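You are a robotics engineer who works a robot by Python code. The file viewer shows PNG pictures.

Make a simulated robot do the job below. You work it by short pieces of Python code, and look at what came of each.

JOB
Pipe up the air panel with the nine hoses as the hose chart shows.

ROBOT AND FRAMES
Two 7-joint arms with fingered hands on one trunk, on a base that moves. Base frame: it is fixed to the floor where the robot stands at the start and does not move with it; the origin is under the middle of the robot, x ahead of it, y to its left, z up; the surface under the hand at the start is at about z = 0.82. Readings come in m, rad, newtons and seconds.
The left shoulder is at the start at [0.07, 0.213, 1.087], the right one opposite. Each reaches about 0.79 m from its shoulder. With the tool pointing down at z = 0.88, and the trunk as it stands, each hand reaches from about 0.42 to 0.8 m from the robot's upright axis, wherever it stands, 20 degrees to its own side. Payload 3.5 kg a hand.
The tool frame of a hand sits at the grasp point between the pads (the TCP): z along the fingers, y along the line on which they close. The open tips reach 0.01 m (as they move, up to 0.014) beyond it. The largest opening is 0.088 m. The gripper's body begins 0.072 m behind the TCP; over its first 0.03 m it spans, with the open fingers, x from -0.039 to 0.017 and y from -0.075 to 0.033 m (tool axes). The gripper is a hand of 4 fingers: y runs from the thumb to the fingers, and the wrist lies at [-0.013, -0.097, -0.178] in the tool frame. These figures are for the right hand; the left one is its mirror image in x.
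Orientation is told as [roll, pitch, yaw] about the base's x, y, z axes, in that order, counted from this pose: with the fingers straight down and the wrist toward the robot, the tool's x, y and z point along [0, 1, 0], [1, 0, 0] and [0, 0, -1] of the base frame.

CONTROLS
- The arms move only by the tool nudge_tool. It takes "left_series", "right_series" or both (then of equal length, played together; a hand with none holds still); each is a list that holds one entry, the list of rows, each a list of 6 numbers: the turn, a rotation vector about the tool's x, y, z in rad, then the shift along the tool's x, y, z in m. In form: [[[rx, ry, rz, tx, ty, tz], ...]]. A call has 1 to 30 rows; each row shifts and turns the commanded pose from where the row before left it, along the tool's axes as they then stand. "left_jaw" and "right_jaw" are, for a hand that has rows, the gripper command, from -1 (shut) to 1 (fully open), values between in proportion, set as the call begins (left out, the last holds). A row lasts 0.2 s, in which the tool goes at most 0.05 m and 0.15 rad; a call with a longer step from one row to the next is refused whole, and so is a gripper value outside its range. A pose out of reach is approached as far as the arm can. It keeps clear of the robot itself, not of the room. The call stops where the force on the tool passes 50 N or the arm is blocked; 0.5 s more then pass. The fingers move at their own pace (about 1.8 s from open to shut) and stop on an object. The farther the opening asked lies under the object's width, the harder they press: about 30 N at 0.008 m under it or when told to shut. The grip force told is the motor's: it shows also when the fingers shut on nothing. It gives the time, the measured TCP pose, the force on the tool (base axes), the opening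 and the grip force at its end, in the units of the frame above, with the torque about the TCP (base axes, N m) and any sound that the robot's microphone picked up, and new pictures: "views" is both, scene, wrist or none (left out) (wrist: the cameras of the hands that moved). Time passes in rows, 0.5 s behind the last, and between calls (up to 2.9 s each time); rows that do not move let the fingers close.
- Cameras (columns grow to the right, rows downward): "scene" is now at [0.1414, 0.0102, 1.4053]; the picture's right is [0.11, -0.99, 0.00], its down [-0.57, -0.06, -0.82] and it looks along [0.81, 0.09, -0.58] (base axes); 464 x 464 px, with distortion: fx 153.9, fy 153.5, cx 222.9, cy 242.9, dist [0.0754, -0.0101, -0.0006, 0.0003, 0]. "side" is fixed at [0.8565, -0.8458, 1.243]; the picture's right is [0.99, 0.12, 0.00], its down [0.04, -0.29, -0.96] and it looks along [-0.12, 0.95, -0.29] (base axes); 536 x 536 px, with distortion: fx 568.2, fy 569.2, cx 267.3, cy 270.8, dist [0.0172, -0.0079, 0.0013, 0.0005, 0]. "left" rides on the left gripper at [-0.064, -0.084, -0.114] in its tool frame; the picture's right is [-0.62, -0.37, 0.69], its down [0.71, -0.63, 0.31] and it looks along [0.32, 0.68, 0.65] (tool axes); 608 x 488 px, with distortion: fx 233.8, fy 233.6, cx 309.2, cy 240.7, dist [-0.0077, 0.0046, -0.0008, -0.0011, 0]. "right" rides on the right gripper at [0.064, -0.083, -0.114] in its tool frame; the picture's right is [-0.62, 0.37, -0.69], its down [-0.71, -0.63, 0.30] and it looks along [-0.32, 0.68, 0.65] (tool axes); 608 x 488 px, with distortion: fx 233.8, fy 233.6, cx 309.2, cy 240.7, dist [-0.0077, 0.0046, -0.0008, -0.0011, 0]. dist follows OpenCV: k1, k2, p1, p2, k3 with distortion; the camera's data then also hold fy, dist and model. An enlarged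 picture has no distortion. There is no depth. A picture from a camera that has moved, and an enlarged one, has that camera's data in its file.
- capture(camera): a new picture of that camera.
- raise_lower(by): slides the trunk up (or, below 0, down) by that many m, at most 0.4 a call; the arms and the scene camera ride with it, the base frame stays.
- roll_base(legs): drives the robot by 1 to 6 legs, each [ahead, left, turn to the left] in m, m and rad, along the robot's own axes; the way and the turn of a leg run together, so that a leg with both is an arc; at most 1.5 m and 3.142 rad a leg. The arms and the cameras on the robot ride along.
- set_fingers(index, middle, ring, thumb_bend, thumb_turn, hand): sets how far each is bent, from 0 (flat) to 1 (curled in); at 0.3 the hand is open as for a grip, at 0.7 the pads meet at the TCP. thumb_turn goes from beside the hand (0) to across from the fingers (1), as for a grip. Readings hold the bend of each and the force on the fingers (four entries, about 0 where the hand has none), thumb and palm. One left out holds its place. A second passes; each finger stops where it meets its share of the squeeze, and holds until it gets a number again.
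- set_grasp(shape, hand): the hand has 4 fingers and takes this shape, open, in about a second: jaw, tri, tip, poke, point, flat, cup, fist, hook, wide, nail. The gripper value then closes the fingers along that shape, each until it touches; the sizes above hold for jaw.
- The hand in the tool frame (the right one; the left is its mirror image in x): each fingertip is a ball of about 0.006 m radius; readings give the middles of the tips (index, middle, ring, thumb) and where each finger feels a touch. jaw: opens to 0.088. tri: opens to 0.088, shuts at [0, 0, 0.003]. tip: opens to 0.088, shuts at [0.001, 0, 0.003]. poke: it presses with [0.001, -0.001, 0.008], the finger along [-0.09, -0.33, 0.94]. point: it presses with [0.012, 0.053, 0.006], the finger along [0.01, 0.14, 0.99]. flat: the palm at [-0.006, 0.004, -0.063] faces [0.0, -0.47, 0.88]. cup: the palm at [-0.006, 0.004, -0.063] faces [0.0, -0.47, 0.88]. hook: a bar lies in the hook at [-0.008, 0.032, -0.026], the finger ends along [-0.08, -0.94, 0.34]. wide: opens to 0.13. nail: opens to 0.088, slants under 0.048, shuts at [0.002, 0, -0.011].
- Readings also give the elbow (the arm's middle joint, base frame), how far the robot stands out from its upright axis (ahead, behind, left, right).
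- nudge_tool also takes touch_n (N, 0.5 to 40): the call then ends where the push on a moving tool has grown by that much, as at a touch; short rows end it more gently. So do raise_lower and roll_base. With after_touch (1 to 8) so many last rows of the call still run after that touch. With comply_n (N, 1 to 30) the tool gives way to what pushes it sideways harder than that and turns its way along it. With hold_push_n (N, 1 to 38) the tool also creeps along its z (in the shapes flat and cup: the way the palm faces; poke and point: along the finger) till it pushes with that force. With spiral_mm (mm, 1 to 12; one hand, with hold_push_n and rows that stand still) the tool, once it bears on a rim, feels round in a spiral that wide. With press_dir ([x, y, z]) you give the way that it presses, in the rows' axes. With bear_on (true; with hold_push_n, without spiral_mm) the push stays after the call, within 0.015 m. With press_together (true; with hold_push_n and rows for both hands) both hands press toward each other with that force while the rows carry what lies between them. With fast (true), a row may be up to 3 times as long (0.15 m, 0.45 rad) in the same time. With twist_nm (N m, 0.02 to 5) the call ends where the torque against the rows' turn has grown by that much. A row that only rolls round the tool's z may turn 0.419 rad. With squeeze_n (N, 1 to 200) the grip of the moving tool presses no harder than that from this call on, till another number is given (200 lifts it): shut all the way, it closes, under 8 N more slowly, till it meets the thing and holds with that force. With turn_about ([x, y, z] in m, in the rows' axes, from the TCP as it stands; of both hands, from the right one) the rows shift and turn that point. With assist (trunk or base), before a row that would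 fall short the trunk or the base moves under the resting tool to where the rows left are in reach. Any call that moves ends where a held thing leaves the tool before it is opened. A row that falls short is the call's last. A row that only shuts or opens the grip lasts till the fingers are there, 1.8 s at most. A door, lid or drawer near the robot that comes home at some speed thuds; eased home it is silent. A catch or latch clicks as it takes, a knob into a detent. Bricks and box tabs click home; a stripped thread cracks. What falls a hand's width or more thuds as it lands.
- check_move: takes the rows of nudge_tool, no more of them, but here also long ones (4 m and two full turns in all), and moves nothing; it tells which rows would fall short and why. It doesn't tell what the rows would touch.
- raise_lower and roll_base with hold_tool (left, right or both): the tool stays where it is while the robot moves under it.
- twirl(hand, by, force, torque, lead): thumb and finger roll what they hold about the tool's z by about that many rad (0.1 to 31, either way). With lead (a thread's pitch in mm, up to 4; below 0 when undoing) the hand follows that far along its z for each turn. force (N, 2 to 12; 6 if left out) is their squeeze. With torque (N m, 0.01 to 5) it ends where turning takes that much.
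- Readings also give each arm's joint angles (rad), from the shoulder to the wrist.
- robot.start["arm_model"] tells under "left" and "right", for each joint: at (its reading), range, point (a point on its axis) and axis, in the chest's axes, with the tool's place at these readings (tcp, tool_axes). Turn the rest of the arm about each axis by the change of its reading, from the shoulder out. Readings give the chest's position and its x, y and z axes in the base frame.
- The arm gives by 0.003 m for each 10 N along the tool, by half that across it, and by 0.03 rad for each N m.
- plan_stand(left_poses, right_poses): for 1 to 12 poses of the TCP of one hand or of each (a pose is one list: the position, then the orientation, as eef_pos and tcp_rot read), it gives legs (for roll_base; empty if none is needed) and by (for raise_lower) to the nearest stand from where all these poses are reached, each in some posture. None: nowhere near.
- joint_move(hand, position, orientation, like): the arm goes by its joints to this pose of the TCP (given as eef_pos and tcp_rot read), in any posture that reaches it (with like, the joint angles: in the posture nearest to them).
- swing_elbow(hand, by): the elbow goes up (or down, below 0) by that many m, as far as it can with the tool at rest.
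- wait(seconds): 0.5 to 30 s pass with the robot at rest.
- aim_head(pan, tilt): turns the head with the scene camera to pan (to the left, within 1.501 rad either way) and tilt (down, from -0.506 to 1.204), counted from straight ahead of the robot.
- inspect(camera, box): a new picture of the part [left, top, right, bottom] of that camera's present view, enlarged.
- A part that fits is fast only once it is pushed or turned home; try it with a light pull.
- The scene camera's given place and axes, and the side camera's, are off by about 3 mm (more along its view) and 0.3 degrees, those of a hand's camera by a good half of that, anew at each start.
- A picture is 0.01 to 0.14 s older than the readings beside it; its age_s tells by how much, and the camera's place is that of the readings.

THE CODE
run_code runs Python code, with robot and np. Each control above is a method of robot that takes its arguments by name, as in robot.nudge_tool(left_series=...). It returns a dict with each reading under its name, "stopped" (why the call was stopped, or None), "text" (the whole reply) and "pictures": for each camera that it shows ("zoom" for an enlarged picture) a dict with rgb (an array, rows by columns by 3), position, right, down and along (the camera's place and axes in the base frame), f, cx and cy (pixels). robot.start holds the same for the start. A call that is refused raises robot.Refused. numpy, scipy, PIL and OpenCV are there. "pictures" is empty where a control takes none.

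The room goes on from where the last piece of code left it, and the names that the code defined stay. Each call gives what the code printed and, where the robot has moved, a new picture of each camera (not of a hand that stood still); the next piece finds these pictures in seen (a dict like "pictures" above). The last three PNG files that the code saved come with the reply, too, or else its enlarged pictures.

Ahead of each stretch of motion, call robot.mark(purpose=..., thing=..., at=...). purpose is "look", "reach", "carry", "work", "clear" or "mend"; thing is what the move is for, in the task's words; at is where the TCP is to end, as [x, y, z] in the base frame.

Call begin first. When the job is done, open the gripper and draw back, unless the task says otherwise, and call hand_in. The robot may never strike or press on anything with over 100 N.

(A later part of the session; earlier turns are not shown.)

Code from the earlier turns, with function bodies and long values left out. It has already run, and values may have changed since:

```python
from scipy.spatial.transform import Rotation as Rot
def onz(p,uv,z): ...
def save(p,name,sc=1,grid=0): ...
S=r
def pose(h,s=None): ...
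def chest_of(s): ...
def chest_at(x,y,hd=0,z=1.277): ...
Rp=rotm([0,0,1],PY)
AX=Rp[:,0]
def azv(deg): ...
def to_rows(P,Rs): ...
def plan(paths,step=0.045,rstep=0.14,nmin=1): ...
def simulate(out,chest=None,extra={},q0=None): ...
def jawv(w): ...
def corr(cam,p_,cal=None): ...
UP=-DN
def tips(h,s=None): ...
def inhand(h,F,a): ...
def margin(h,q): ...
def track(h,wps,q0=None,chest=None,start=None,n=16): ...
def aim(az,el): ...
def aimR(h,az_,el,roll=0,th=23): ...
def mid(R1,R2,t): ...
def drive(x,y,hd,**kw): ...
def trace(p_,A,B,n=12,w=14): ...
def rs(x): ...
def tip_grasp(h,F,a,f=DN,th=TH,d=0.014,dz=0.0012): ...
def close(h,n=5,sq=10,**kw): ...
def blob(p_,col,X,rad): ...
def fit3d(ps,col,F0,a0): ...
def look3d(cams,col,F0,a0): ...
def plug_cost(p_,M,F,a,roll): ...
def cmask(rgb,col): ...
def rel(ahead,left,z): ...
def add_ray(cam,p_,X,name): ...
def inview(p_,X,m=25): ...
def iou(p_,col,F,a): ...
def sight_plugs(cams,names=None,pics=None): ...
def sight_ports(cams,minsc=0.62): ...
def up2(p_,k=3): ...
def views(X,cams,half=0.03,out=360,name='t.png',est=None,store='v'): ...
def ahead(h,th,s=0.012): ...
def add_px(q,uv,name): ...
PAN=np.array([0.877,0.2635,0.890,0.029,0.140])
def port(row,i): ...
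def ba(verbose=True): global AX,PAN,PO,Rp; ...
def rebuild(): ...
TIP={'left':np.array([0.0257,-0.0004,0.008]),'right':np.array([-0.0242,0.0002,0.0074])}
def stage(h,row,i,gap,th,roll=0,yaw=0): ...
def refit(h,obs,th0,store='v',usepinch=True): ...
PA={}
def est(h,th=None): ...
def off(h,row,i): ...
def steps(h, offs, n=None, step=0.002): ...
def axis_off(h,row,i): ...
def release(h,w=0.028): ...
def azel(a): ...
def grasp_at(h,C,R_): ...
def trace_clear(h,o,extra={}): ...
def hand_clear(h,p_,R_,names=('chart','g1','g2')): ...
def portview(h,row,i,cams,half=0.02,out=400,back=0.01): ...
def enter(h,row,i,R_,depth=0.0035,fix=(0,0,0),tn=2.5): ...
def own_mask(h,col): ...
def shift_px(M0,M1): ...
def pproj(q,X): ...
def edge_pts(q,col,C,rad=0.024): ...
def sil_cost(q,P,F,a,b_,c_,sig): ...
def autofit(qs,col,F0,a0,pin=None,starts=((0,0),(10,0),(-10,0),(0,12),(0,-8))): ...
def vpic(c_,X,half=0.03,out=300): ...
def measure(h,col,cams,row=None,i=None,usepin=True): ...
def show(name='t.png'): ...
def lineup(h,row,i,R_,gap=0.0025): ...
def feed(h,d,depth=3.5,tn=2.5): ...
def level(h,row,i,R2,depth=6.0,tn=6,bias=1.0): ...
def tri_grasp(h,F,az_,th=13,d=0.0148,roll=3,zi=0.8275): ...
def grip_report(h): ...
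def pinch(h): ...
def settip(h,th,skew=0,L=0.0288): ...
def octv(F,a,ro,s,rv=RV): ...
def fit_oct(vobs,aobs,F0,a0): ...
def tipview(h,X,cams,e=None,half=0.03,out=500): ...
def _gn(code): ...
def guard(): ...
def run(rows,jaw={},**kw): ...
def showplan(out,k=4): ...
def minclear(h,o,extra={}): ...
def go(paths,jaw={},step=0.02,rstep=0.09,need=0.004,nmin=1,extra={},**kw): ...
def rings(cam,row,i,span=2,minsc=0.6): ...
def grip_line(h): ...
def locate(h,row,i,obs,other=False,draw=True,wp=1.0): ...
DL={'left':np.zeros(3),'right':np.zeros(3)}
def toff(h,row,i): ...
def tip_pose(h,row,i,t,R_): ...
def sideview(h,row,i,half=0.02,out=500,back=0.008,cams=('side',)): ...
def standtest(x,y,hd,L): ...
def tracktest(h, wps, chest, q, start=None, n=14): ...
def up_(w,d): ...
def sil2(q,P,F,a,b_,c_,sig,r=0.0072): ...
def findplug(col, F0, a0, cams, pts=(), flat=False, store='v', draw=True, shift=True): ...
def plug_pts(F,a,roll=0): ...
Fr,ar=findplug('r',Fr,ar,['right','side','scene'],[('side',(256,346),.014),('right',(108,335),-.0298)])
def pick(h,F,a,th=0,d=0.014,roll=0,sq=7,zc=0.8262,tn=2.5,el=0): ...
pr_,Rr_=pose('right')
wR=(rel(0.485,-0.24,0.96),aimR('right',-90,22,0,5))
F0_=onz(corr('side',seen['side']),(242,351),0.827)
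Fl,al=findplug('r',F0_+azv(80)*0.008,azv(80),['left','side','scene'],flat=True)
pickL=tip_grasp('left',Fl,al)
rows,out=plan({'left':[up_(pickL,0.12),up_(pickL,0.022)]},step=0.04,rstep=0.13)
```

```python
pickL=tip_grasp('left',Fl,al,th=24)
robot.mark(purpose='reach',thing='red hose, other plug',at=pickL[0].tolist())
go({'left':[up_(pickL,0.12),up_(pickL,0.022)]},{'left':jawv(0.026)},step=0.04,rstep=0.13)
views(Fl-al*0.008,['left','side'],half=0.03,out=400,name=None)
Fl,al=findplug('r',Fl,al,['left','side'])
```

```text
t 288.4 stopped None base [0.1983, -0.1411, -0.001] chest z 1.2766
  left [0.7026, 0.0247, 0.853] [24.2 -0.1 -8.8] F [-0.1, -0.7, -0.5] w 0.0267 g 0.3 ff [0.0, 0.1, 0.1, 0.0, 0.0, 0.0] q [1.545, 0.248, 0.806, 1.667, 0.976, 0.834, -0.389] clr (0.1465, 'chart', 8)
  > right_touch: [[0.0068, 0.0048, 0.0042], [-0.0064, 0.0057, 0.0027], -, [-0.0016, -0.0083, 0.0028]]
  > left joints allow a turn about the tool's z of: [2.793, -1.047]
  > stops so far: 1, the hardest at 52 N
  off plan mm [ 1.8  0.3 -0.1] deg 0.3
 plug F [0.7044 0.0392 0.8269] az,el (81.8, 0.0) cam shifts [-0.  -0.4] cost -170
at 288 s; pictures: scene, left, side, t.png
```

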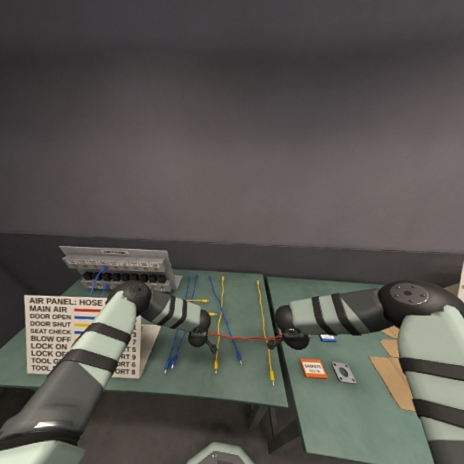

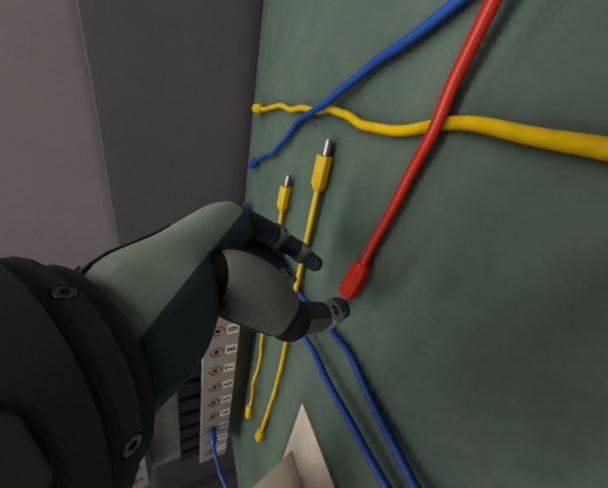

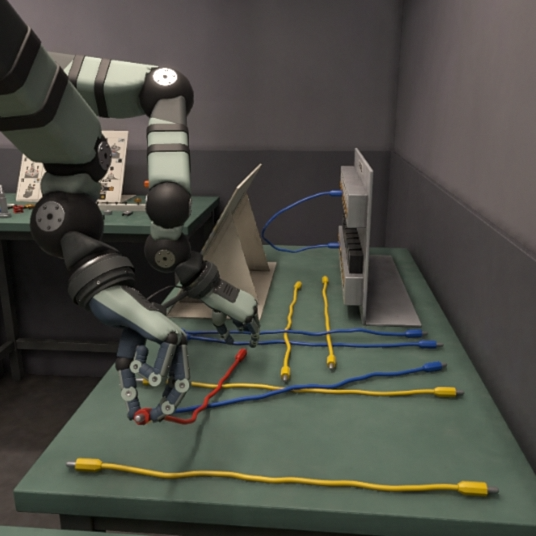

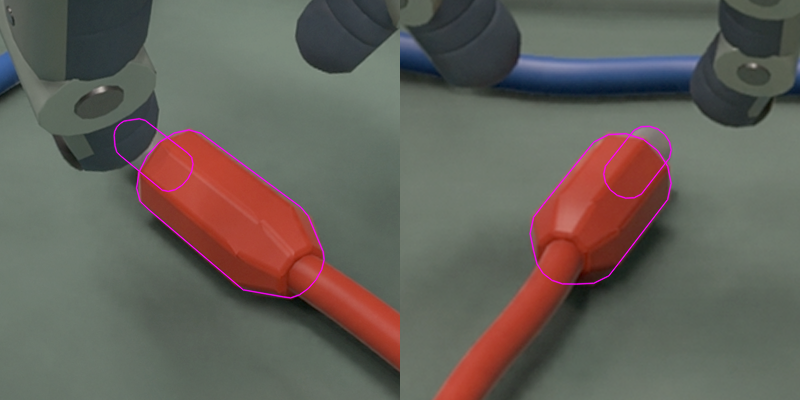

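```python
pick('left',Fl,al,th=24,d=0.014,roll=2,sq=7)
tipview('left',Fl-al*0.012,['side','left'],out=450)
```

```text
t 290.5 stopped stopped in row 7 (left hand): the force on the tool changed by as much as was asked; the commanded pose now lies on the row's line, as far along as the tool got base [0.1983, -0.1411, -0.001] chest z 1.2761
  left [0.7023, 0.0249, 0.8314] [23.7 -1.8 -8.3] F [0.1, 0.6, 0.8] w 0.027 g 0.0 ff [0.0, 0.0, 0.0, 0.0, 0.2, 0.1] q [1.484, 0.237, 0.787, 1.614, 0.909, 0.892, -0.407] clr (0.1371, 'chart', 7)
  > right_touch: [[0.0067, 0.0056, 0.0039], [-0.0068, 0.0057, 0.0033], -, [-0.0007, -0.0079, 0.0029]]
  > left joints allow a turn about the tool's z of: [2.793, -1.047]
  > stops so far: 1, the hardest at 52 N
  > stopped in row 7 (left hand): the force on the tool changed by as much as was asked; the commanded pose now lies on the row's line, as far along as the tool got
  off plan mm [0.2 0.8 2.5] deg 0.4
  tips z [0.8287 0.8707 0.8294] lateral miss mm [0.2 0.8 2.5]
t 292.6 stopped None base [0.1983, -0.1411, -0.001] chest z 1.2761
  left [0.7023, 0.025, 0.8314] [23.7 -1.8 -8.3] F [-0.6, -0.6, -0.1] w 0.0081 g 6.9 ff [6.8, 0.0, 0.0, 0.0, 7.0, 0.1] q [1.484, 0.237, 0.787, 1.614, 0.909, 0.892, -0.407] clr (0.1371, 'chart', 7)
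  > left_mean force: [0.01, 0.02, 0.34]
  > left_touch: [[-0.001, 0.004, 0.0036], -, -, [0.0005, -0.009, 0.0031]]
  > right_mean force: [0.0, -0.2, -0.18]
  > right_touch: [[0.0073, 0.006, 0.0041], [-0.0074, 0.0056, 0.0031], -, [0.0002, -0.0079, 0.0029]]
  > left joints allow a turn about the tool's z of: [2.793, -1.047]
  > stops so far: 1, the hardest at 52 N
 tips [[-1.6, 8.1, 4.3], [7.1, -3.3, -47.1], [-0.6, -13.8, 2.2]] touch [[-1.0, 4.0, 3.6], None, [0.5, -9.0, 3.1]]
  tips z [0.8271 0.8773 0.8287]
at 293 s; pictures: scene, left, side, t.png
```

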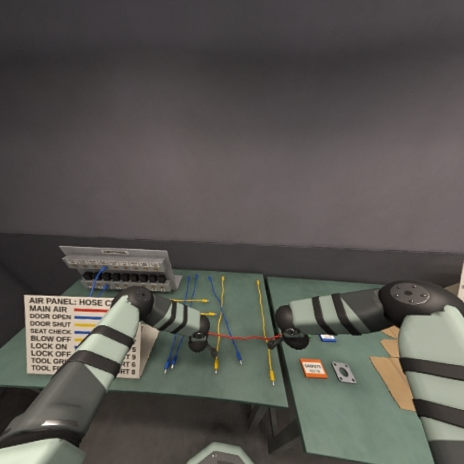

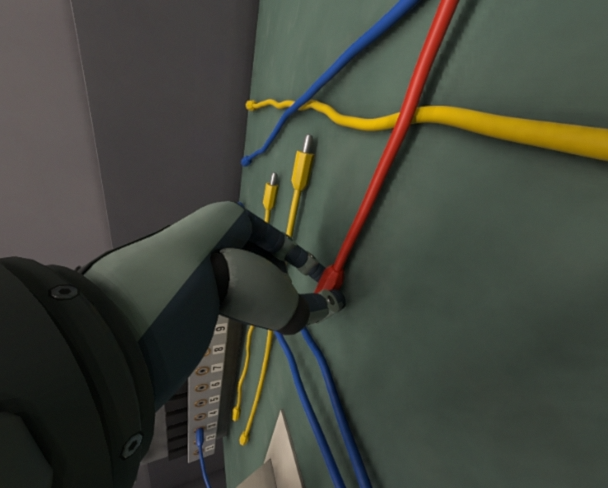

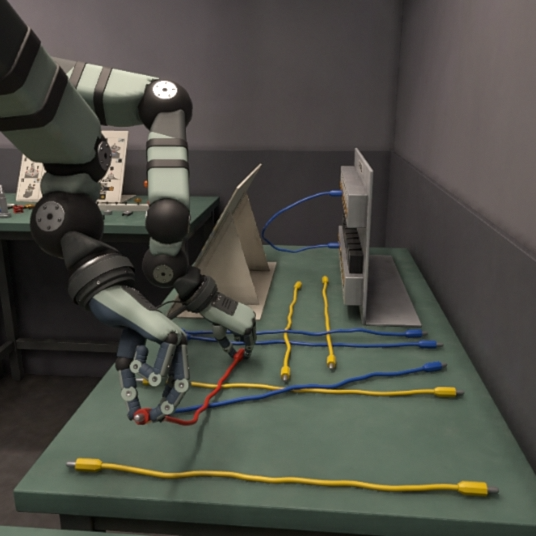

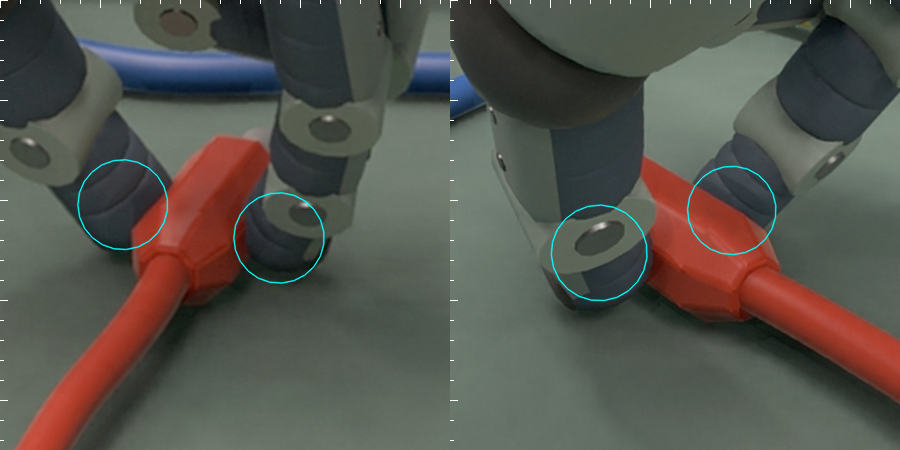

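```python
settip('left',24,skew=0,L=0.028)
tL=(rel(0.50,0.27,1.17),aimR('left',55,10,5,24)); tR=(rel(0.50,-0.08,1.17),aimR('right',-55,30,5,5))
pl_,Rl_=pose('left'); pr_,Rr_=pose('right')
paths={'left':[(pl_+[0,0,0.025],Rl_),(np.array([0.70,0.06,1.02]),mid(Rl_,tL[1],0.45)),tL],'right':[(pr_+[0,0.012,0.012],Rr_),(np.array([0.69,-0.31,1.07]),mid(Rr_,tR[1],0.45)),tR]}
rows,out=plan(paths,step=0.025,rstep=0.09); simulate(out); trace_clear('left',out['left'])
print('span',np.linalg.norm(out['left'][0]-out['right'][0],axis=1).round(3))
qL=tracktest('left',paths['left'],chest_of(S),np.array(S['left_joint angles'])); qR=tracktest('right',paths['right'],chest_of(S),np.array(S['right_joint angles']))
PAZ=np.degrees(PAN[3])
for st in ((0.30,0.52),(0.27,0.54),(0.32,0.5)):
    ch=chest_at(*st,0); print(st)
    RL=aimR('left',PAZ,0,8,30); sL=grasp_at('left',port('L',2)-AX*0.036,RL)
    tracktest('left',[(np.array([0.815,0.68,1.02]),aimR('left',15,0,8,24)),sL,grasp_at('left',port('L',2)-AX*0.014,RL)],ch,qL)
    RU=aimR('right',PAZ,0,10,15)
    tracktest('right',[(np.array([0.80,0.57,1.12]),aimR('right',0,20,10,5)),grasp_at('right',port('U',1)-AX*0.036-UP*0.008,RU),grasp_at('right',port('U',1)-AX*0.014,aimR('right',PAZ,0,10,27))],ch,qR)
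```

```text
sim left n 17 err 0.0002 clear (0.0294, 'table', 28) limit margin 0.22 q [ 2.46  1.06  0.93  2.28  1.02  0.42 -1.27]
 sim right n 17 err 0.0001 clear (0.1536, 'table', 28) limit margin 0.16 q [ 2.32  0.28  1.15  2.14  1.22  0.4  -0.59]
 arm-arm 0.165
left 29ta28 37ta28 53ta28 77ta28 100ta28 124ta28 147ta28 144ch17 138ch17 134ch17 128ch26 123ch26 121ch26 122ch26 124ch27 129ch27 135ch27 138ch27
span [0.425 0.42  0.41  0.399 0.391 0.385 0.381 0.377 0.374 0.369 0.364 0.36  0.357 0.355 0.353 0.351 0.35  0.35 ]
   left [34ta28 e0 m0.49] [67ta28 e0 m0.36] [116ch26 e0 m0.22] [ 2.47  1.05  0.91  2.28  1.01  0.42 -1.27]
   right [156ta28 e0 m0.19] [173ta28 e0 m0.16] [274ta28 e0 m0.16] [ 2.32  0.28  1.15  2.14  1.22  0.4  -0.59]
(0.3, 0.52)
   left [27up25 e0 m0.24] [27up25 e0 m0.56] [11so25 e0 m0.64] [ 1.49  0.63  0.85  1.55 -0.12 -0.05 -2.33]
   right [83ch19 e0 m0.32] [14up25 e0 m0.52] [2up25 e0 m0.52] [ 1.7   0.13  1.13  1.44  0.26  0.04 -1.9 ]
(0.27, 0.54)
   left [27up25 e0 m0.25] [27up25 e0 m0.68] [11so25 e0 m0.71] [ 1.47  0.52  0.88  1.4  -0.1  -0.1  -2.27]
   right [83ch19 e0 m0.32] [14up25 e0 m0.52] [2up25 e0 m0.53] [ 1.68  0.14  1.12  1.33  0.24 -0.07 -1.95]
(0.32, 0.5)
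   left [27up25 e0 m0.23] [27up25 e0 m0.49] [11so25 e0 m0.59] [ 1.5   0.71  0.82  1.63 -0.14 -0.04 -2.38]
   right [83ch19 e0 m0.31] [14up25 e0 m0.48] [2up25 e0 m0.48] [ 1.7   0.08  1.14  1.48  0.27  0.11 -1.86]
at 293 s; pictures: none, as the robot has not moved
```

```python
robot.mark(purpose='carry',thing='red hose to port 2 and MAIN AIR',at=(port('L',2)-AX*0.036).tolist())
go(paths,step=0.025,rstep=0.09); grip_report('left'); grip_report('right')
if min(S['left_width'],S['right_width'])>0.002 and not S['stopped']:
    drive(0.29,0.53,0); grip_report('left'); grip_report('right')
```

```text
t 297.3 stopped None base [0.1983, -0.1411, -0.001] chest z 1.2768
  left [0.6944, 0.1279, 1.1708] [ 34.2  -5.  -35.4] F [-0.8, 0.6, -1.1] w 0.0065 g 6.9 ff [6.5, 0.0, 0.1, 0.0, 6.6, 0.0] q [2.442, 1.047, 0.958, 2.3, 1.054, 0.436, -1.222] clr (0.2329, 'chart', 16)
  right [0.6967, -0.2189, 1.1738] [-35.2  -4.   37.8] F [1.1, -0.9, 0.5] w 0.0059 g 7.0 ff [4.6, 2.8, 0.0, 0.0, 7.5, 0.0] q [2.438, 0.23, 1.023, 2.159, 1.082, 0.354, -0.555] clr (0.4516, 'chart', 16)
  > left_touch: [[-0.0006, 0.0049, 0.0043], -, -, [-0.0009, -0.0091, 0.0024]]
  > right_touch: [[0.0071, 0.0062, 0.0042], [-0.0081, 0.006, 0.0035], -, [-0.0007, -0.0084, 0.003]]
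  > left joints allow a turn about the tool's z of: [2.443, -0.349]
  > right joints allow a turn about the tool's z of: [0.698, -2.094]
  > stops so far: 1, the hardest at 52 N
  off plan mm [-4.2 -0.5  0.8] deg 0.6
  off plan mm [-1.5  2.7  3.8] deg 0.5
 tips [[-1.6, 8.1, 4.3], [6.3, -1.8, -48.6], [-1.0, -12.5, 1.8]] touch [[-0.6, 4.9, 4.3], None, [-0.9, -9.1, 2.4]]
 tips [[7.7, 8.8, 3.5], [-8.5, 10.6, 2.7], [-1.5, -11.4, 2.9]] touch [[7.1, 6.2, 4.2], [-8.1, 6.0, 3.5], [-0.7, -8.4, 3.0]]
t 301.7 stopped None base [0.2923, 0.5378, -0.002] chest z 1.2757
  left [0.7863, 0.8035, 1.1702] [ 34.4  -5.  -35.4] F [0.0, 0.4, -0.2] w 0.0062 g 6.5 ff [7.3, 0.0, 0.0, 0.0, 7.2, 0.0] q [2.442, 1.047, 0.958, 2.3, 1.052, 0.438, -1.222] clr (0.2402, 'chart', 16)
  right [0.7891, 0.4566, 1.1711] [-35.2  -4.1  37.9] F [-0.6, -0.8, 0.5] w 0.0068 g 7.4 ff [5.5, 2.3, 0.0, 0.0, 7.8, 0.0] q [2.44, 0.234, 1.021, 2.162, 1.08, 0.354, -0.557] clr (0.1932, 'chart', 16)
  > left_touch: [[-0.0018, 0.0038, 0.004], -, -, [-0.0001, -0.0094, 0.0037]]
  > right_touch: [[0.0072, 0.0053, 0.0033], [-0.0088, 0.006, 0.0033], -, [0.0003, -0.0081, 0.0032]]
  > stops so far: 1, the hardest at 52 N
 tips [[-1.6, 8.1, 4.3], [6.3, -1.8, -48.6], [-0.3, -13.0, 2.8]] touch [[-1.8, 3.8, 4.0], None, [-0.1, -9.4, 3.7]]
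 tips [[6.4, 8.9, 4.3], [-8.5, 10.6, 2.7], [-1.5, -11.4, 2.9]] touch [[7.2, 5.3, 3.3], [-8.8, 6.0, 3.3], [0.3, -8.1, 3.2]]
at 302 s; pictures: scene, right, left, side
```

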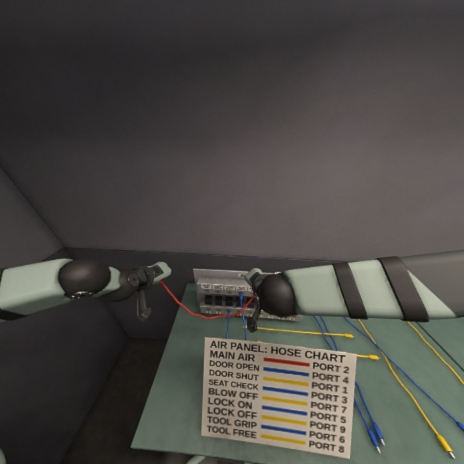

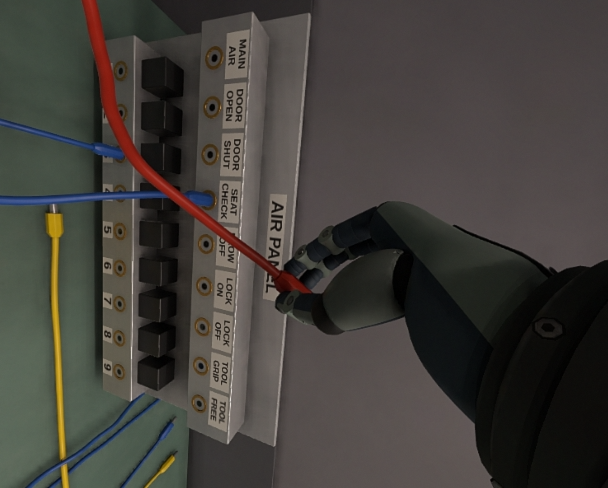

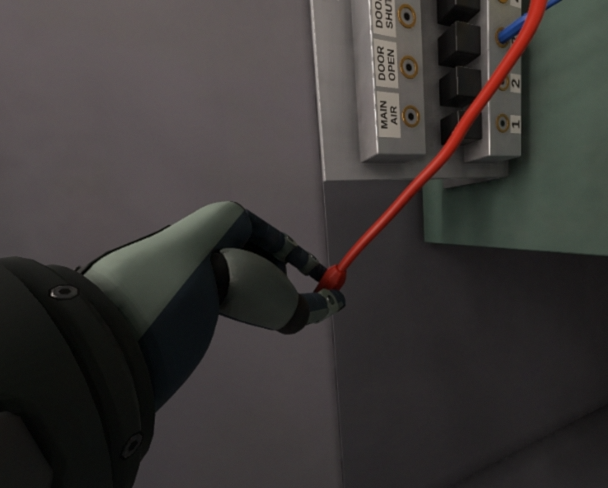

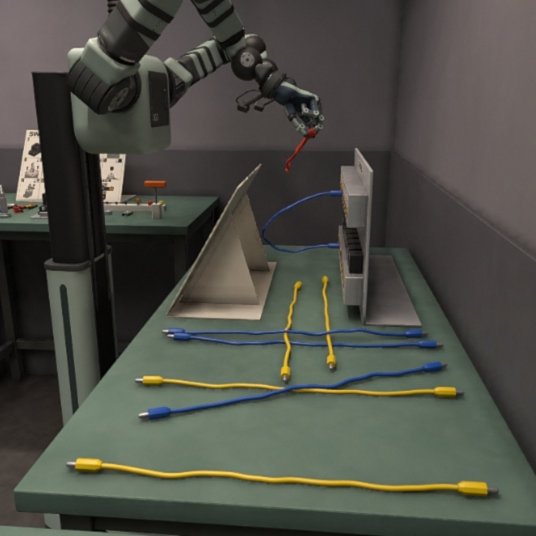

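```python
RL=aimR('left',PAZ,0,8,28); settip('left',28,0,0.028)
sL=tip_pose('left','L',2,(-8,0,-2),RL)
wR=(np.array([0.795,0.585,1.115]),aimR('right',-3,22,10,5))
paths={'left':[(np.array([0.812,0.72,1.04]),aimR('left',22,0,8,26)),(sL[0]+[-0.008,0.022,0.035],RL),sL],'right':[(np.array([0.795,0.545,1.15]),mid(pose('right')[1],wR[1],0.55)),wR]}
rows,out=plan(paths,step=0.025,rstep=0.09); simulate(out)
go(paths,step=0.025,rstep=0.09); grip_report('left'); grip_report('right')
sideview('left','L',2,cams=('side','left','right'),back=0.018,half=0.03)
```

```text
sim left n 19 err 0.0001 clear (0.0294, 'up', 25) limit margin 0.22 q [ 1.49  0.62  0.88  1.59 -0.07 -0.01 -2.31]
 sim right n 19 err 0.0001 clear (0.0715, 'chart', 19) limit margin 0.36 q [ 2.05  0.43  1.02  1.89  0.25  0.05 -1.75]
 arm-arm 0.099
t 307.4 stopped None base [0.2924, 0.5378, -0.002] chest z 1.2764
  left [0.8273, 0.6105, 0.8948] [ 27.9  -8.  -88.3] F [0.6, 0.1, -0.6] w 0.0049 g 7.2 ff [6.5, 0.0, 0.0, 0.1, 6.6, 0.0] q [1.492, 0.625, 0.885, 1.602, -0.066, -0.005, -2.316] clr (0.0744, 'up', 16)
  right [0.7951, 0.5851, 1.1157] [-27.6  -9.1  90.7] F [-1.4, -0.4, 0.2] w 0.006 g 7.0 ff [4.7, 3.1, 0.0, 0.0, 7.7, 0.1] q [2.056, 0.436, 1.025, 1.913, 0.258, 0.063, -1.747] clr (0.1495, 'chart', 16)
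  > left_touch: [[-0.0007, 0.0049, 0.0041], -, -, [-0.0014, -0.0087, 0.0031]]
  > right_touch: [[0.0079, 0.0046, 0.0041], [-0.0083, 0.0067, 0.0025], -, [0.0014, -0.0078, 0.003]]
  > left joints allow a turn about the tool's z of: [1.222, -3.491]
  > right joints allow a turn about the tool's z of: [1.047, -1.745]
  > stops so far: 1, the hardest at 52 N
  off plan mm [1.7 1.4 0.5] deg 0.1
  off plan mm [0.1 0.1 0.7] deg 0.4
 tips [[-1.6, 8.1, 4.3], [6.9, -2.0, -50.6], [-0.3, -13.6, 2.3]] touch [[-0.7, 4.9, 4.1], None, [-1.4, -8.7, 3.1]]
 tips [[7.4, 8.7, 4.2], [-6.7, 11.2, 3.3], [0.1, -12.1, 2.7]] touch [[7.9, 4.6, 4.1], [-8.3, 6.7, 2.5], [1.4, -7.8, 3.0]]
at 308 s; pictures: scene, right, left, side, t.png
```

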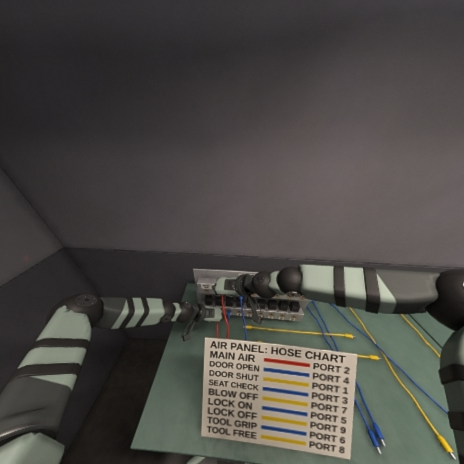

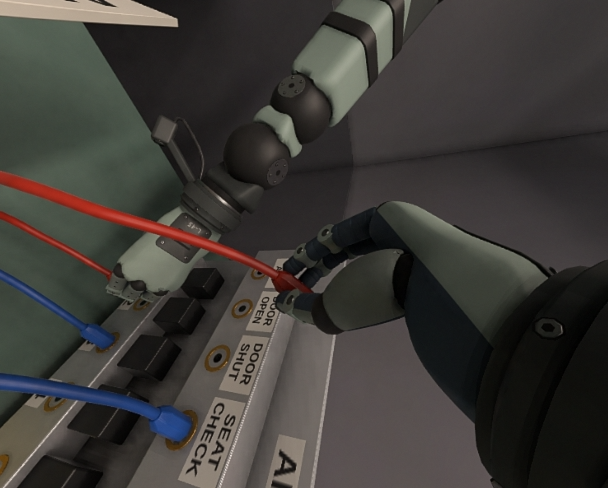

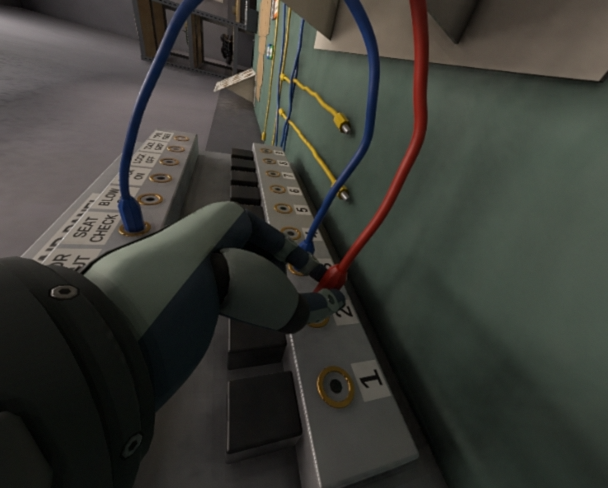

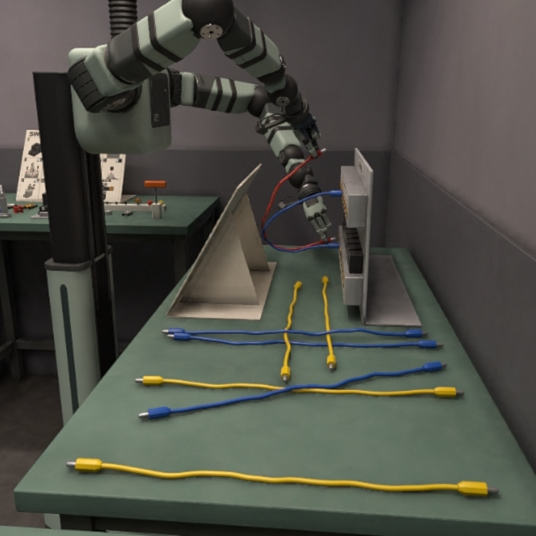

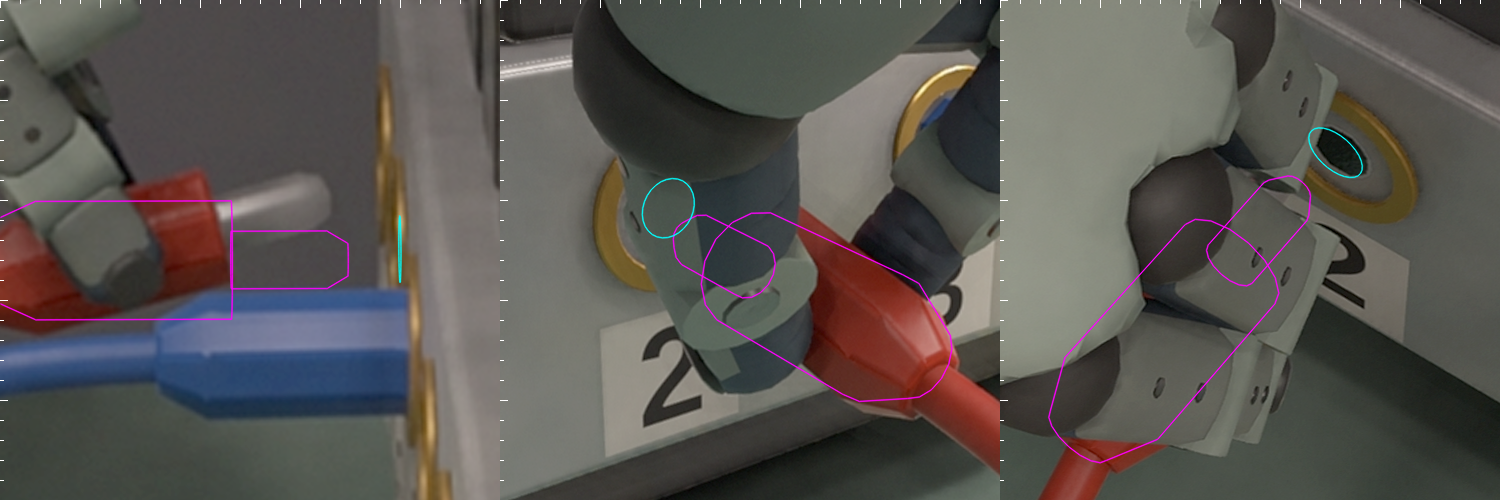

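```python
d=locate('left','L',2,[('side',(329,198),0.014),('side',(218,226),0),('left',(434,383),-0.0298),('left',(304,292),None)])
```

```text
rings left U4(-0.4,0.0|0.62) L1(-0.2,-0.6|0.84) L4(-1.6,-1.2|0.65)
left F_tool [11.5 -3.5  7.2] tip_tool [25.  -4.5 10.8] theta 15.0  skew -4.1
  chi 1.4 hand offset [0.2 0.2 0.5] grip centre behind front 13.1
tip to port (in, left, up) mm [-8.2  4.5  5.2] plug yaw 5.9 pitch 12.1
at 312 s; pictures: t.png
```

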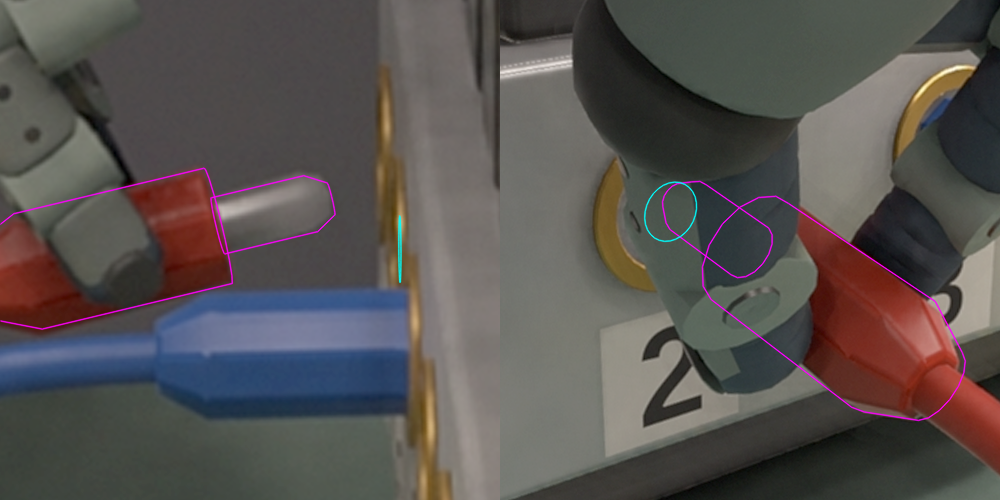

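```python
def enter2(h,row,i,R_,depth=3.5,fix=(0,0),tn=3):
    a=Rp.T@(R_@PA[h]); sl=a[1:]/a[0]*0.55
    go({h:[tip_pose(h,row,i,(-2.5,fix[0]-sl[0]*1.0,fix[1]-sl[1]*1.0),R_)]},step=0.004,rstep=0.05,need=0.001,touch_n=tn)
    d=toff(h,row,i)*1000
    robot.mark(purpose='work',thing=THING,at=(port(row,i)-AX*0.0145).tolist())
    run(steps(h,[(-d[0]-0.8,fix[0]-d[1],fix[1]-d[2]),(depth+0.8,sl[0]*(depth+0.8),sl[1]*(depth+0.8))],step=0.0016),touch_n=tn); toff(h,row,i); grip_report(h)
THING='red hose into port 2'
RL=aimR('left',PAZ-3,0,8,28)
enter2('left','L',2,RL)
sideview('left','L',2,cams=('side','left'),back=0.014,half=0.025)
```

```text
t 316.6 stopped None base [0.2924, 0.5378, -0.002] chest z 1.2764
  left [0.833, 0.6072, 0.8897] [ 28.1  -7.9 -90.9] F [0.0, -1.3, -0.5] w 0.0087 g 6.5 ff [7.2, 0.0, 0.1, 0.1, 7.4, 0.0] q [1.48, 0.597, 0.878, 1.538, -0.077, -0.077, -2.332] clr (0.0642, 'up', 16)
  > left_touch: [[-0.0019, 0.0048, 0.0042], -, -, [-0.0015, -0.0092, 0.0021]]
  > right_touch: [[0.007, 0.0048, 0.0032], [-0.0075, 0.0061, 0.0024], -, [-0.0008, -0.0079, 0.0029]]
  > left joints allow a turn about the tool's z of: [1.222, -3.665]
  > stops so far: 1, the hardest at 52 N
  off plan mm [ 0.1 -0.3  0.3] deg 0.4
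tip to port (in, left, up) mm [-2.4 -0.2  0.2] plug yaw 3.3 pitch 12.4
t 317.9 stopped None base [0.2924, 0.5378, -0.002] chest z 1.2764
  left [0.8384, 0.6087, 0.8896] [ 28.   -8.1 -90.8] F [-0.5, -0.3, 0.3] w 0.0087 g 6.7 ff [6.9, 0.0, 0.0, 0.0, 7.5, 0.1] q [1.478, 0.583, 0.88, 1.51, -0.077, -0.093, -2.325] clr (0.0584, 'up', 16)
  > left_touch: [[-0.0023, 0.0059, 0.0037], -, -, [-0.0011, -0.0087, 0.0022]]
  > right_touch: [[0.0072, 0.0054, 0.0046], [-0.0067, 0.0052, 0.0017], -, [0.0001, -0.0083, 0.0034]]
  > left joints allow a turn about the tool's z of: [1.222, -3.665]
  > stops so far: 1, the hardest at 52 N
tip to port (in, left, up) mm [3.  1.2 0. ] plug yaw 3.4 pitch 12.2
 tips [[-1.9, 8.5, 4.4], [6.9, -2.0, -50.6], [-1.7, -13.8, 1.8]] touch [[-2.3, 5.9, 3.7], None, [-1.1, -8.7, 2.2]]
at 318 s; pictures: scene, left, side, t.png
```

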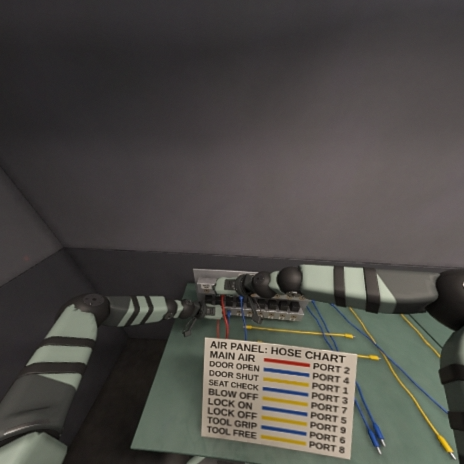

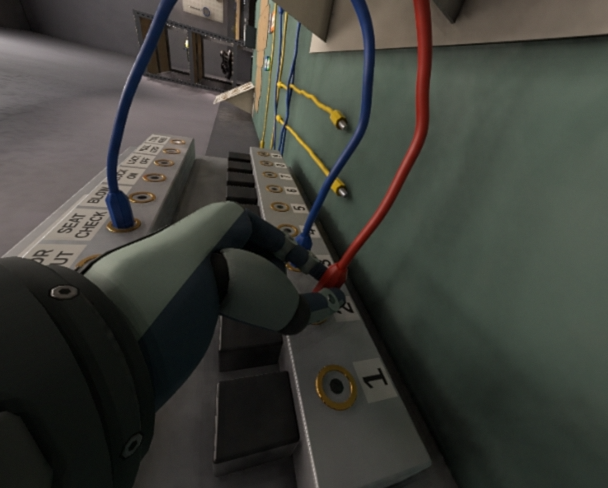

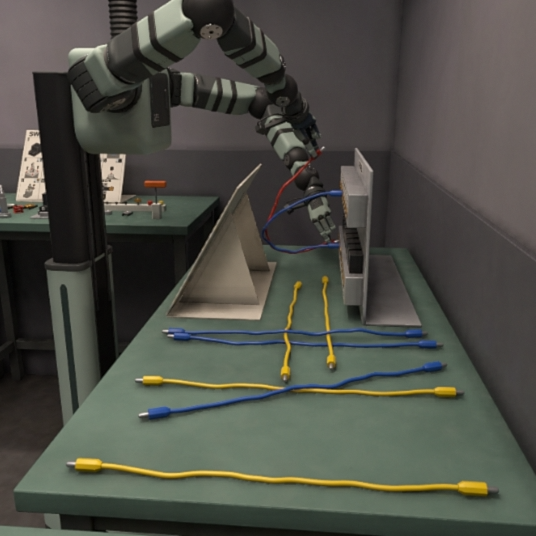

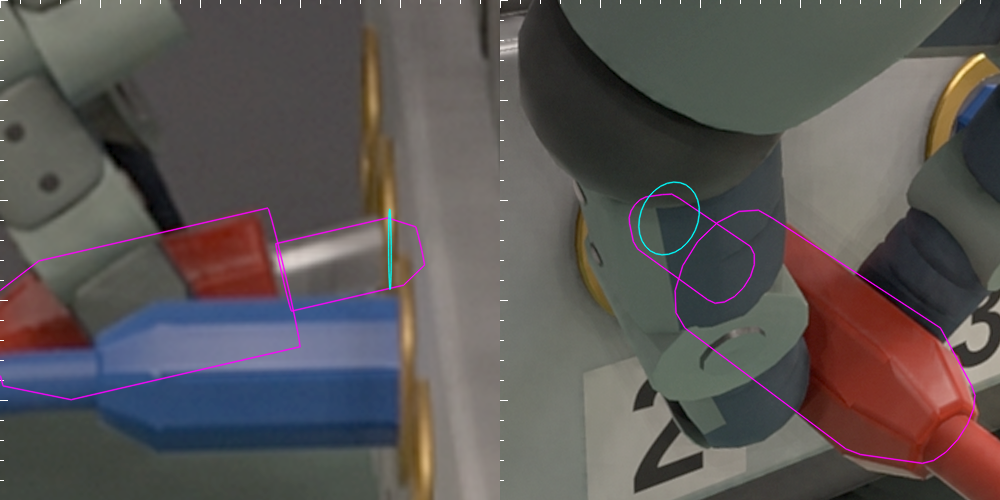

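```python
def level2(h,row,i,R2,depth=6.5,tn=7,bias=1.0):
    F,a=est(h); F=F+DL[h]; p_,R_=pose(h); g=p_+DL[h]+R_@grip_line(h)[0]; L=(F+a*0.014-g)@a; c0=F+a*(0.014-L); ct=R_.T@(c0-p_-DL[h]); t0=Rp.T@(F+a*0.014-port(row,i))
    ang=np.arccos(np.clip(a@AX,-1,1)); n=max(3,int(np.ceil(max(ang*L/0.002,Rot.from_matrix(R_.T@R2).magnitude()/0.04)))); P=[p_];Rs=[R_]
    for t in np.arange(1,n+1)/n:
        at=a*(1-t)+AX*t; at/=np.linalg.norm(at); tp=t0*(1-t)+np.array([depth/1000,0,0])*t+np.array([bias/1000,0,0])*min(1,3*t)*(1-t); Rt=mid(R_,R2,t)
        P.append(port(row,i)+Rp@tp-at*L-Rt@ct-DL[h]); Rs.append(Rt)
    s=run({h:to_rows(np.array(P),Rs)},touch_n=tn)
    p_,R_=pose(h); PA[h]=R_.T@AX; TIP[h]=ct+PA[h]*L; return s
def snapped(s): return 'snap' in s['text']
def home(h,row,i,first=13,sq=18,more=2):
    d=toff(h,row,i)*1000
    r_=steps(h,[(2.5,-d[1]*0.7,-d[2]*0.7),(first-2.5,0,0)],step=0.002); r_[h]=[[0.0]*6]*2+r_[h]
    s=run(r_,{h:-1},squeeze_n=sq,touch_n=20)
    for k in range(more):
        if snapped(s) or -np.array(s[h+'_contact_force'])@AX>24: break
        s=run(steps(h,[(4,0,0)],step=0.0015),touch_n=9)
    grip_report(h); print('SNAP' if snapped(s) else 'no snap'); return snapped(s)
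s_=level2('left','L',2,aimR('left',PAZ-2,0,8,29))
if not s_['stopped']: home('left','L',2)
sideview('left','L',2,cams=('side','left'),back=0.014,half=0.025)
```

```text
t 319.6 stopped None base [0.2923, 0.5377, -0.002] chest z 1.2764
  left [0.8408, 0.6078, 0.8939] [ 29.1  -8.  -90.6] F [-2.1, -0.6, -1.8] w 0.0087 g 7.6 ff [6.9, 0.0, 0.0, 0.0, 7.1, 0.1] q [1.491, 0.59, 0.878, 1.527, -0.08, -0.073, -2.328] clr (0.0595, 'up', 16)
  > left_touch: [[-0.0018, 0.0053, 0.004], -, -, [-0.0012, -0.0089, 0.0024]]
  > right_touch: [[0.0058, 0.0048, 0.0059], [-0.0082, 0.0072, 0.0029], -, [0.0002, -0.008, 0.0046]]
  > left joints allow a turn about the tool's z of: [1.222, -3.491]
  > stops so far: 1, the hardest at 52 N
tip to port (in, left, up) mm [ 6.2 -1.4 -1.6] plug yaw -0.0 pitch 0.0
t 322.1 stopped None base [0.2923, 0.5378, -0.002] chest z 1.277
  left [0.8478, 0.6087, 0.8956] [ 28.7  -8.  -90.8] F [-11.7, -0.3, -2.4] w 0.0061 g 18.1 ff [18.2, 0.0, 0.0, 0.1, 18.1, 0.1] q [1.489, 0.571, 0.88, 1.477, -0.075, -0.113, -2.311] clr (0.0512, 'up', 16)
  > left_touch: [[-0.0027, 0.0044, 0.0043], -, -, [-0.0037, -0.0086, 0.0014]]
  > right_touch: [[0.005, 0.0041, 0.0052], [-0.0075, 0.0068, 0.0046], -, [-0.0011, -0.0065, 0.0046]]
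  > left joints allow a turn about the tool's z of: [1.222, -3.491]
  > stops so far: 1, the hardest at 52 N
t 322.9 stopped stopped in row 2 (right hand): the held thing left the tool; the commanded pose is now the measured one base [0.2925, 0.5378, -0.002] chest z 1.2767
  left [0.8479, 0.6096, 0.8938] [ 28.2  -8.1 -90.8] F [-6.7, 0.1, 0.9] w 0.006 g 18.7 ff [18.1, 0.0, 0.0, 0.0, 18.1, 0.0] q [1.492, 0.574, 0.876, 1.485, -0.077, -0.113, -2.309] clr (0.0527, 'up', 16)
  > left_touch: [[-0.0026, 0.0044, 0.004], -, -, [-0.0023, -0.0085, 0.0022]]
  > left joints allow a turn about the tool's z of: [1.222, -3.665]
  > heard: thud
  > stops so far: 1, the hardest at 52 N
  > stopped in row 2 (right hand): the held thing left the tool; the commanded pose is now the measured one
t 324.1 stopped None base [0.2923, 0.5378, -0.002] chest z 1.276
  left [0.8484, 0.6095, 0.8939] [ 28.2  -8.1 -91. ] F [-8.6, -0.3, 0.2] w 0.006 g 17.9 ff [18.2, 0.0, 0.0, 0.0, 18.5, 0.0] q [1.491, 0.567, 0.876, 1.471, -0.075, -0.126, -2.304] clr (0.0503, 'up', 16)
  > left_touch: [[-0.0018, 0.0047, 0.0037], -, -, [-0.0018, -0.0095, 0.002]]
  > left joints allow a turn about the tool's z of: [1.222, -3.665]
  > stops so far: 1, the hardest at 52 N
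 tips [[-2.0, 6.6, 3.7], [6.9, -2.0, -50.6], [-2.3, -12.1, 2.9]] touch [[-1.8, 4.7, 3.7], None, [-1.8, -9.5, 2.0]]
no snap
at 325 s; pictures: scene, right, left, side, t.png
```

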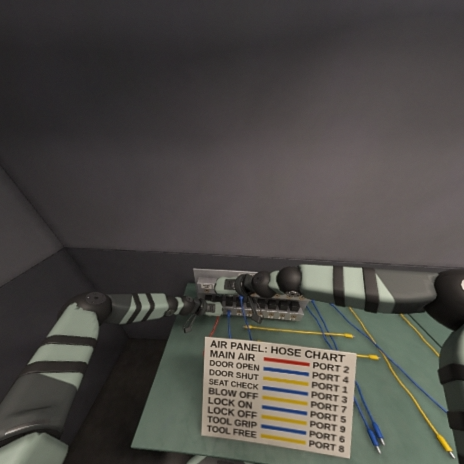

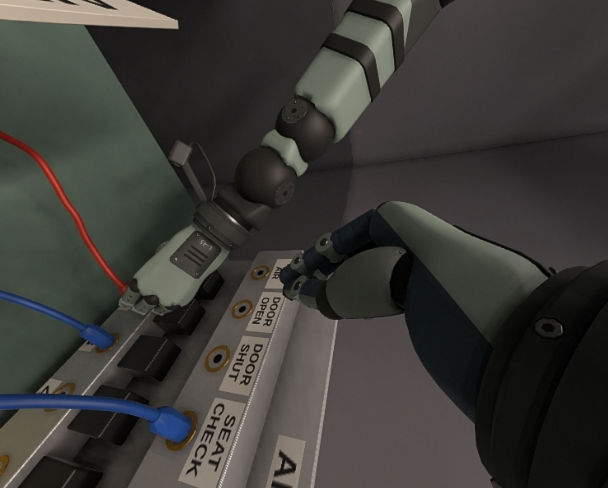

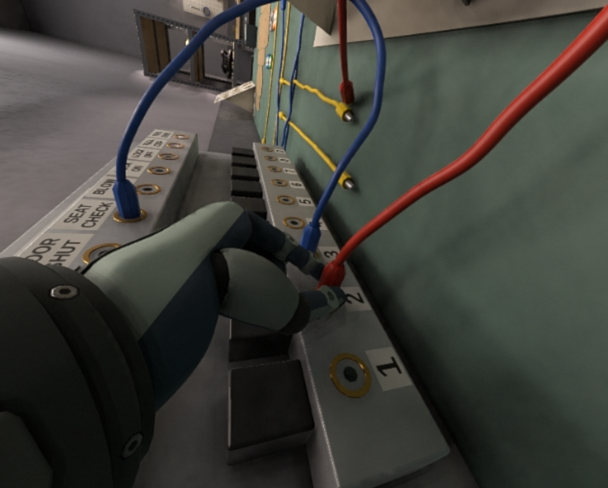

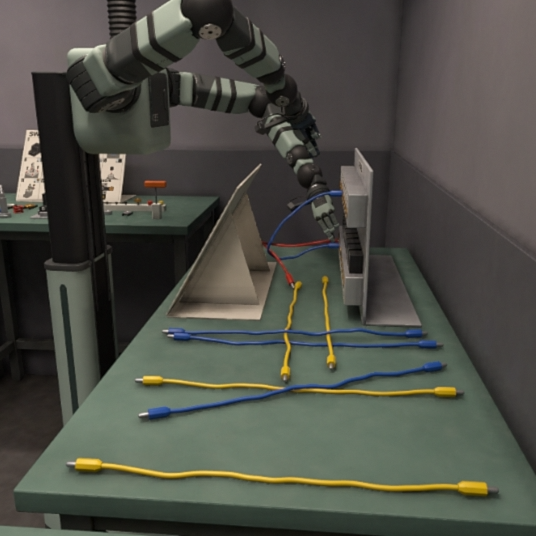

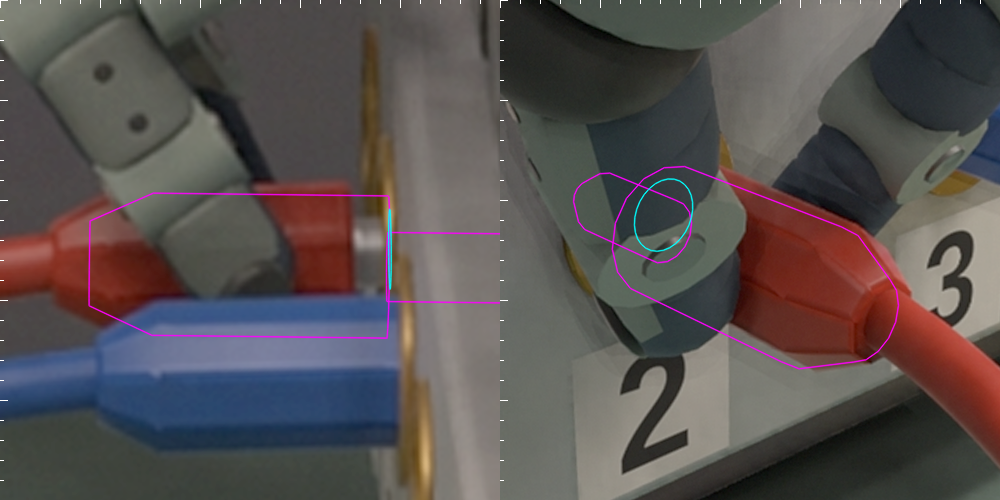

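```python
s_=run(steps('left',[(9,0,0.3)],step=0.0015),{'left':-1},squeeze_n=22,touch_n=14); grip_report('left'); print(snapped(s_))
sideview('left','L',2,cams=('side',),back=0.014,half=0.025,out=400)
```

```text
t 328.5 stopped None base [0.2923, 0.5378, -0.002] chest z 1.275
  left [0.8531, 0.6086, 0.8941] [ 27.9  -8.  -91.1] F [-16.6, 0.8, 2.4] w 0.006 g 21.8 ff [22.9, 0.1, 0.0, 0.1, 24.1, 0.0] q [1.489, 0.55, 0.878, 1.433, -0.072, -0.154, -2.292] clr (0.0452, 'up', 16)
  > left_touch: [[-0.0012, 0.0041, 0.0027], -, -, [-0.0017, -0.0091, 0.002]]
  > left joints allow a turn about the tool's z of: [1.222, -4.014]
  > heard: snap
  > stops so far: 1, the hardest at 52 N
 tips [[-2.0, 6.6, 3.7], [6.9, -2.0, -50.6], [-2.3, -12.1, 2.9]] touch [[-1.2, 4.1, 2.7], None, [-1.7, -9.1, 2.0]]
True
at 329 s; pictures: scene, left, side, t.png
```

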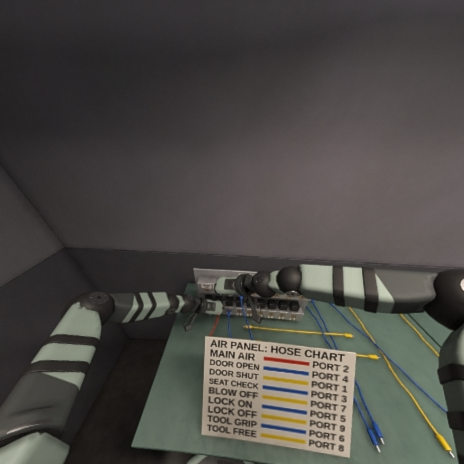

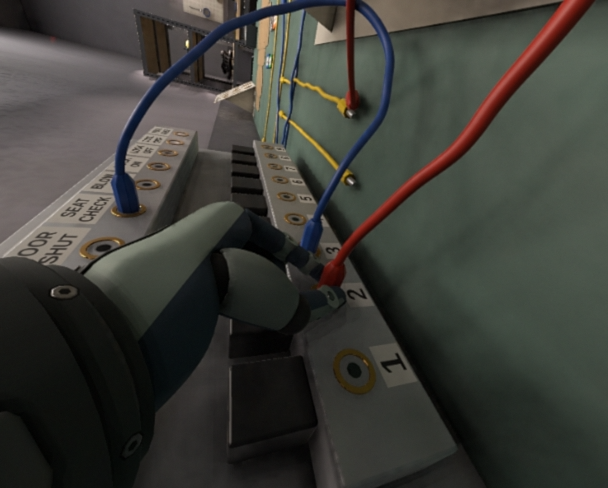

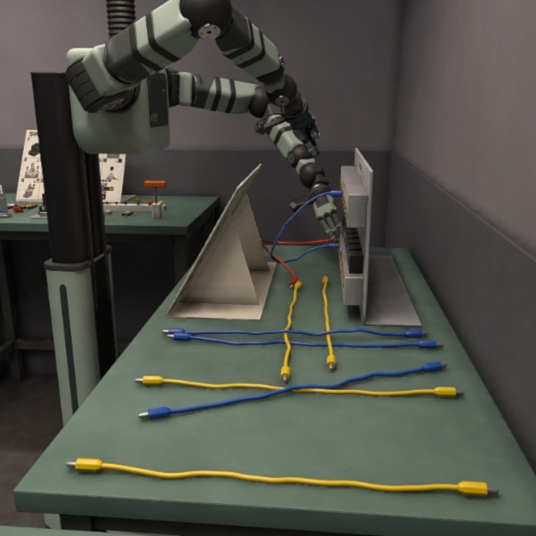

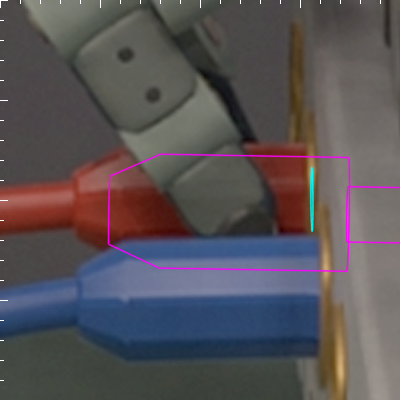

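```python
def tug(h,back=19):
    f=Rp.T@np.array(S[h+'_contact_force']); b=-f[0]*0.85+6
    run(steps(h,[(-b,f[1]*0.5,f[2]*0.5)],step=0.003),squeeze_n=15); print('pull N %.1f'%(np.array(S[h+'_contact_force'])@AX))
tug('left')
im1=views(np.array([0.75,0.50,0.88]),['side','left','right'],half=0.15,out=560,name=None)
im2=views(np.array([0.76,0.43,0.835]),['side','left','right'],half=0.04,out=560,name=None)
save(np.vstack([im1,im2]),'t.png')
```

```text
t 332.6 stopped None base [0.2926, 0.5378, -0.002] chest z 1.2772
  left [0.8474, 0.6103, 0.895] [ 28.8  -8.  -90.5] F [7.5, -1.2, -5.4] w 0.0062 g 15.4 ff [14.0, 0.0, 0.1, 0.0, 13.6, 0.0] q [1.503, 0.581, 0.862, 1.511, -0.091, -0.087, -2.311] clr (0.054, 'up', 16)
  > left_touch: [[-0.0015, 0.003, 0.003], -, -, [0.0029, -0.009, 0.0016]]
  > left joints allow a turn about the tool's z of: [1.222, -3.665]
  > stops so far: 1, the hardest at 52 N
pull N 7.5
at 335 s; pictures: scene, left, side, t.png
```

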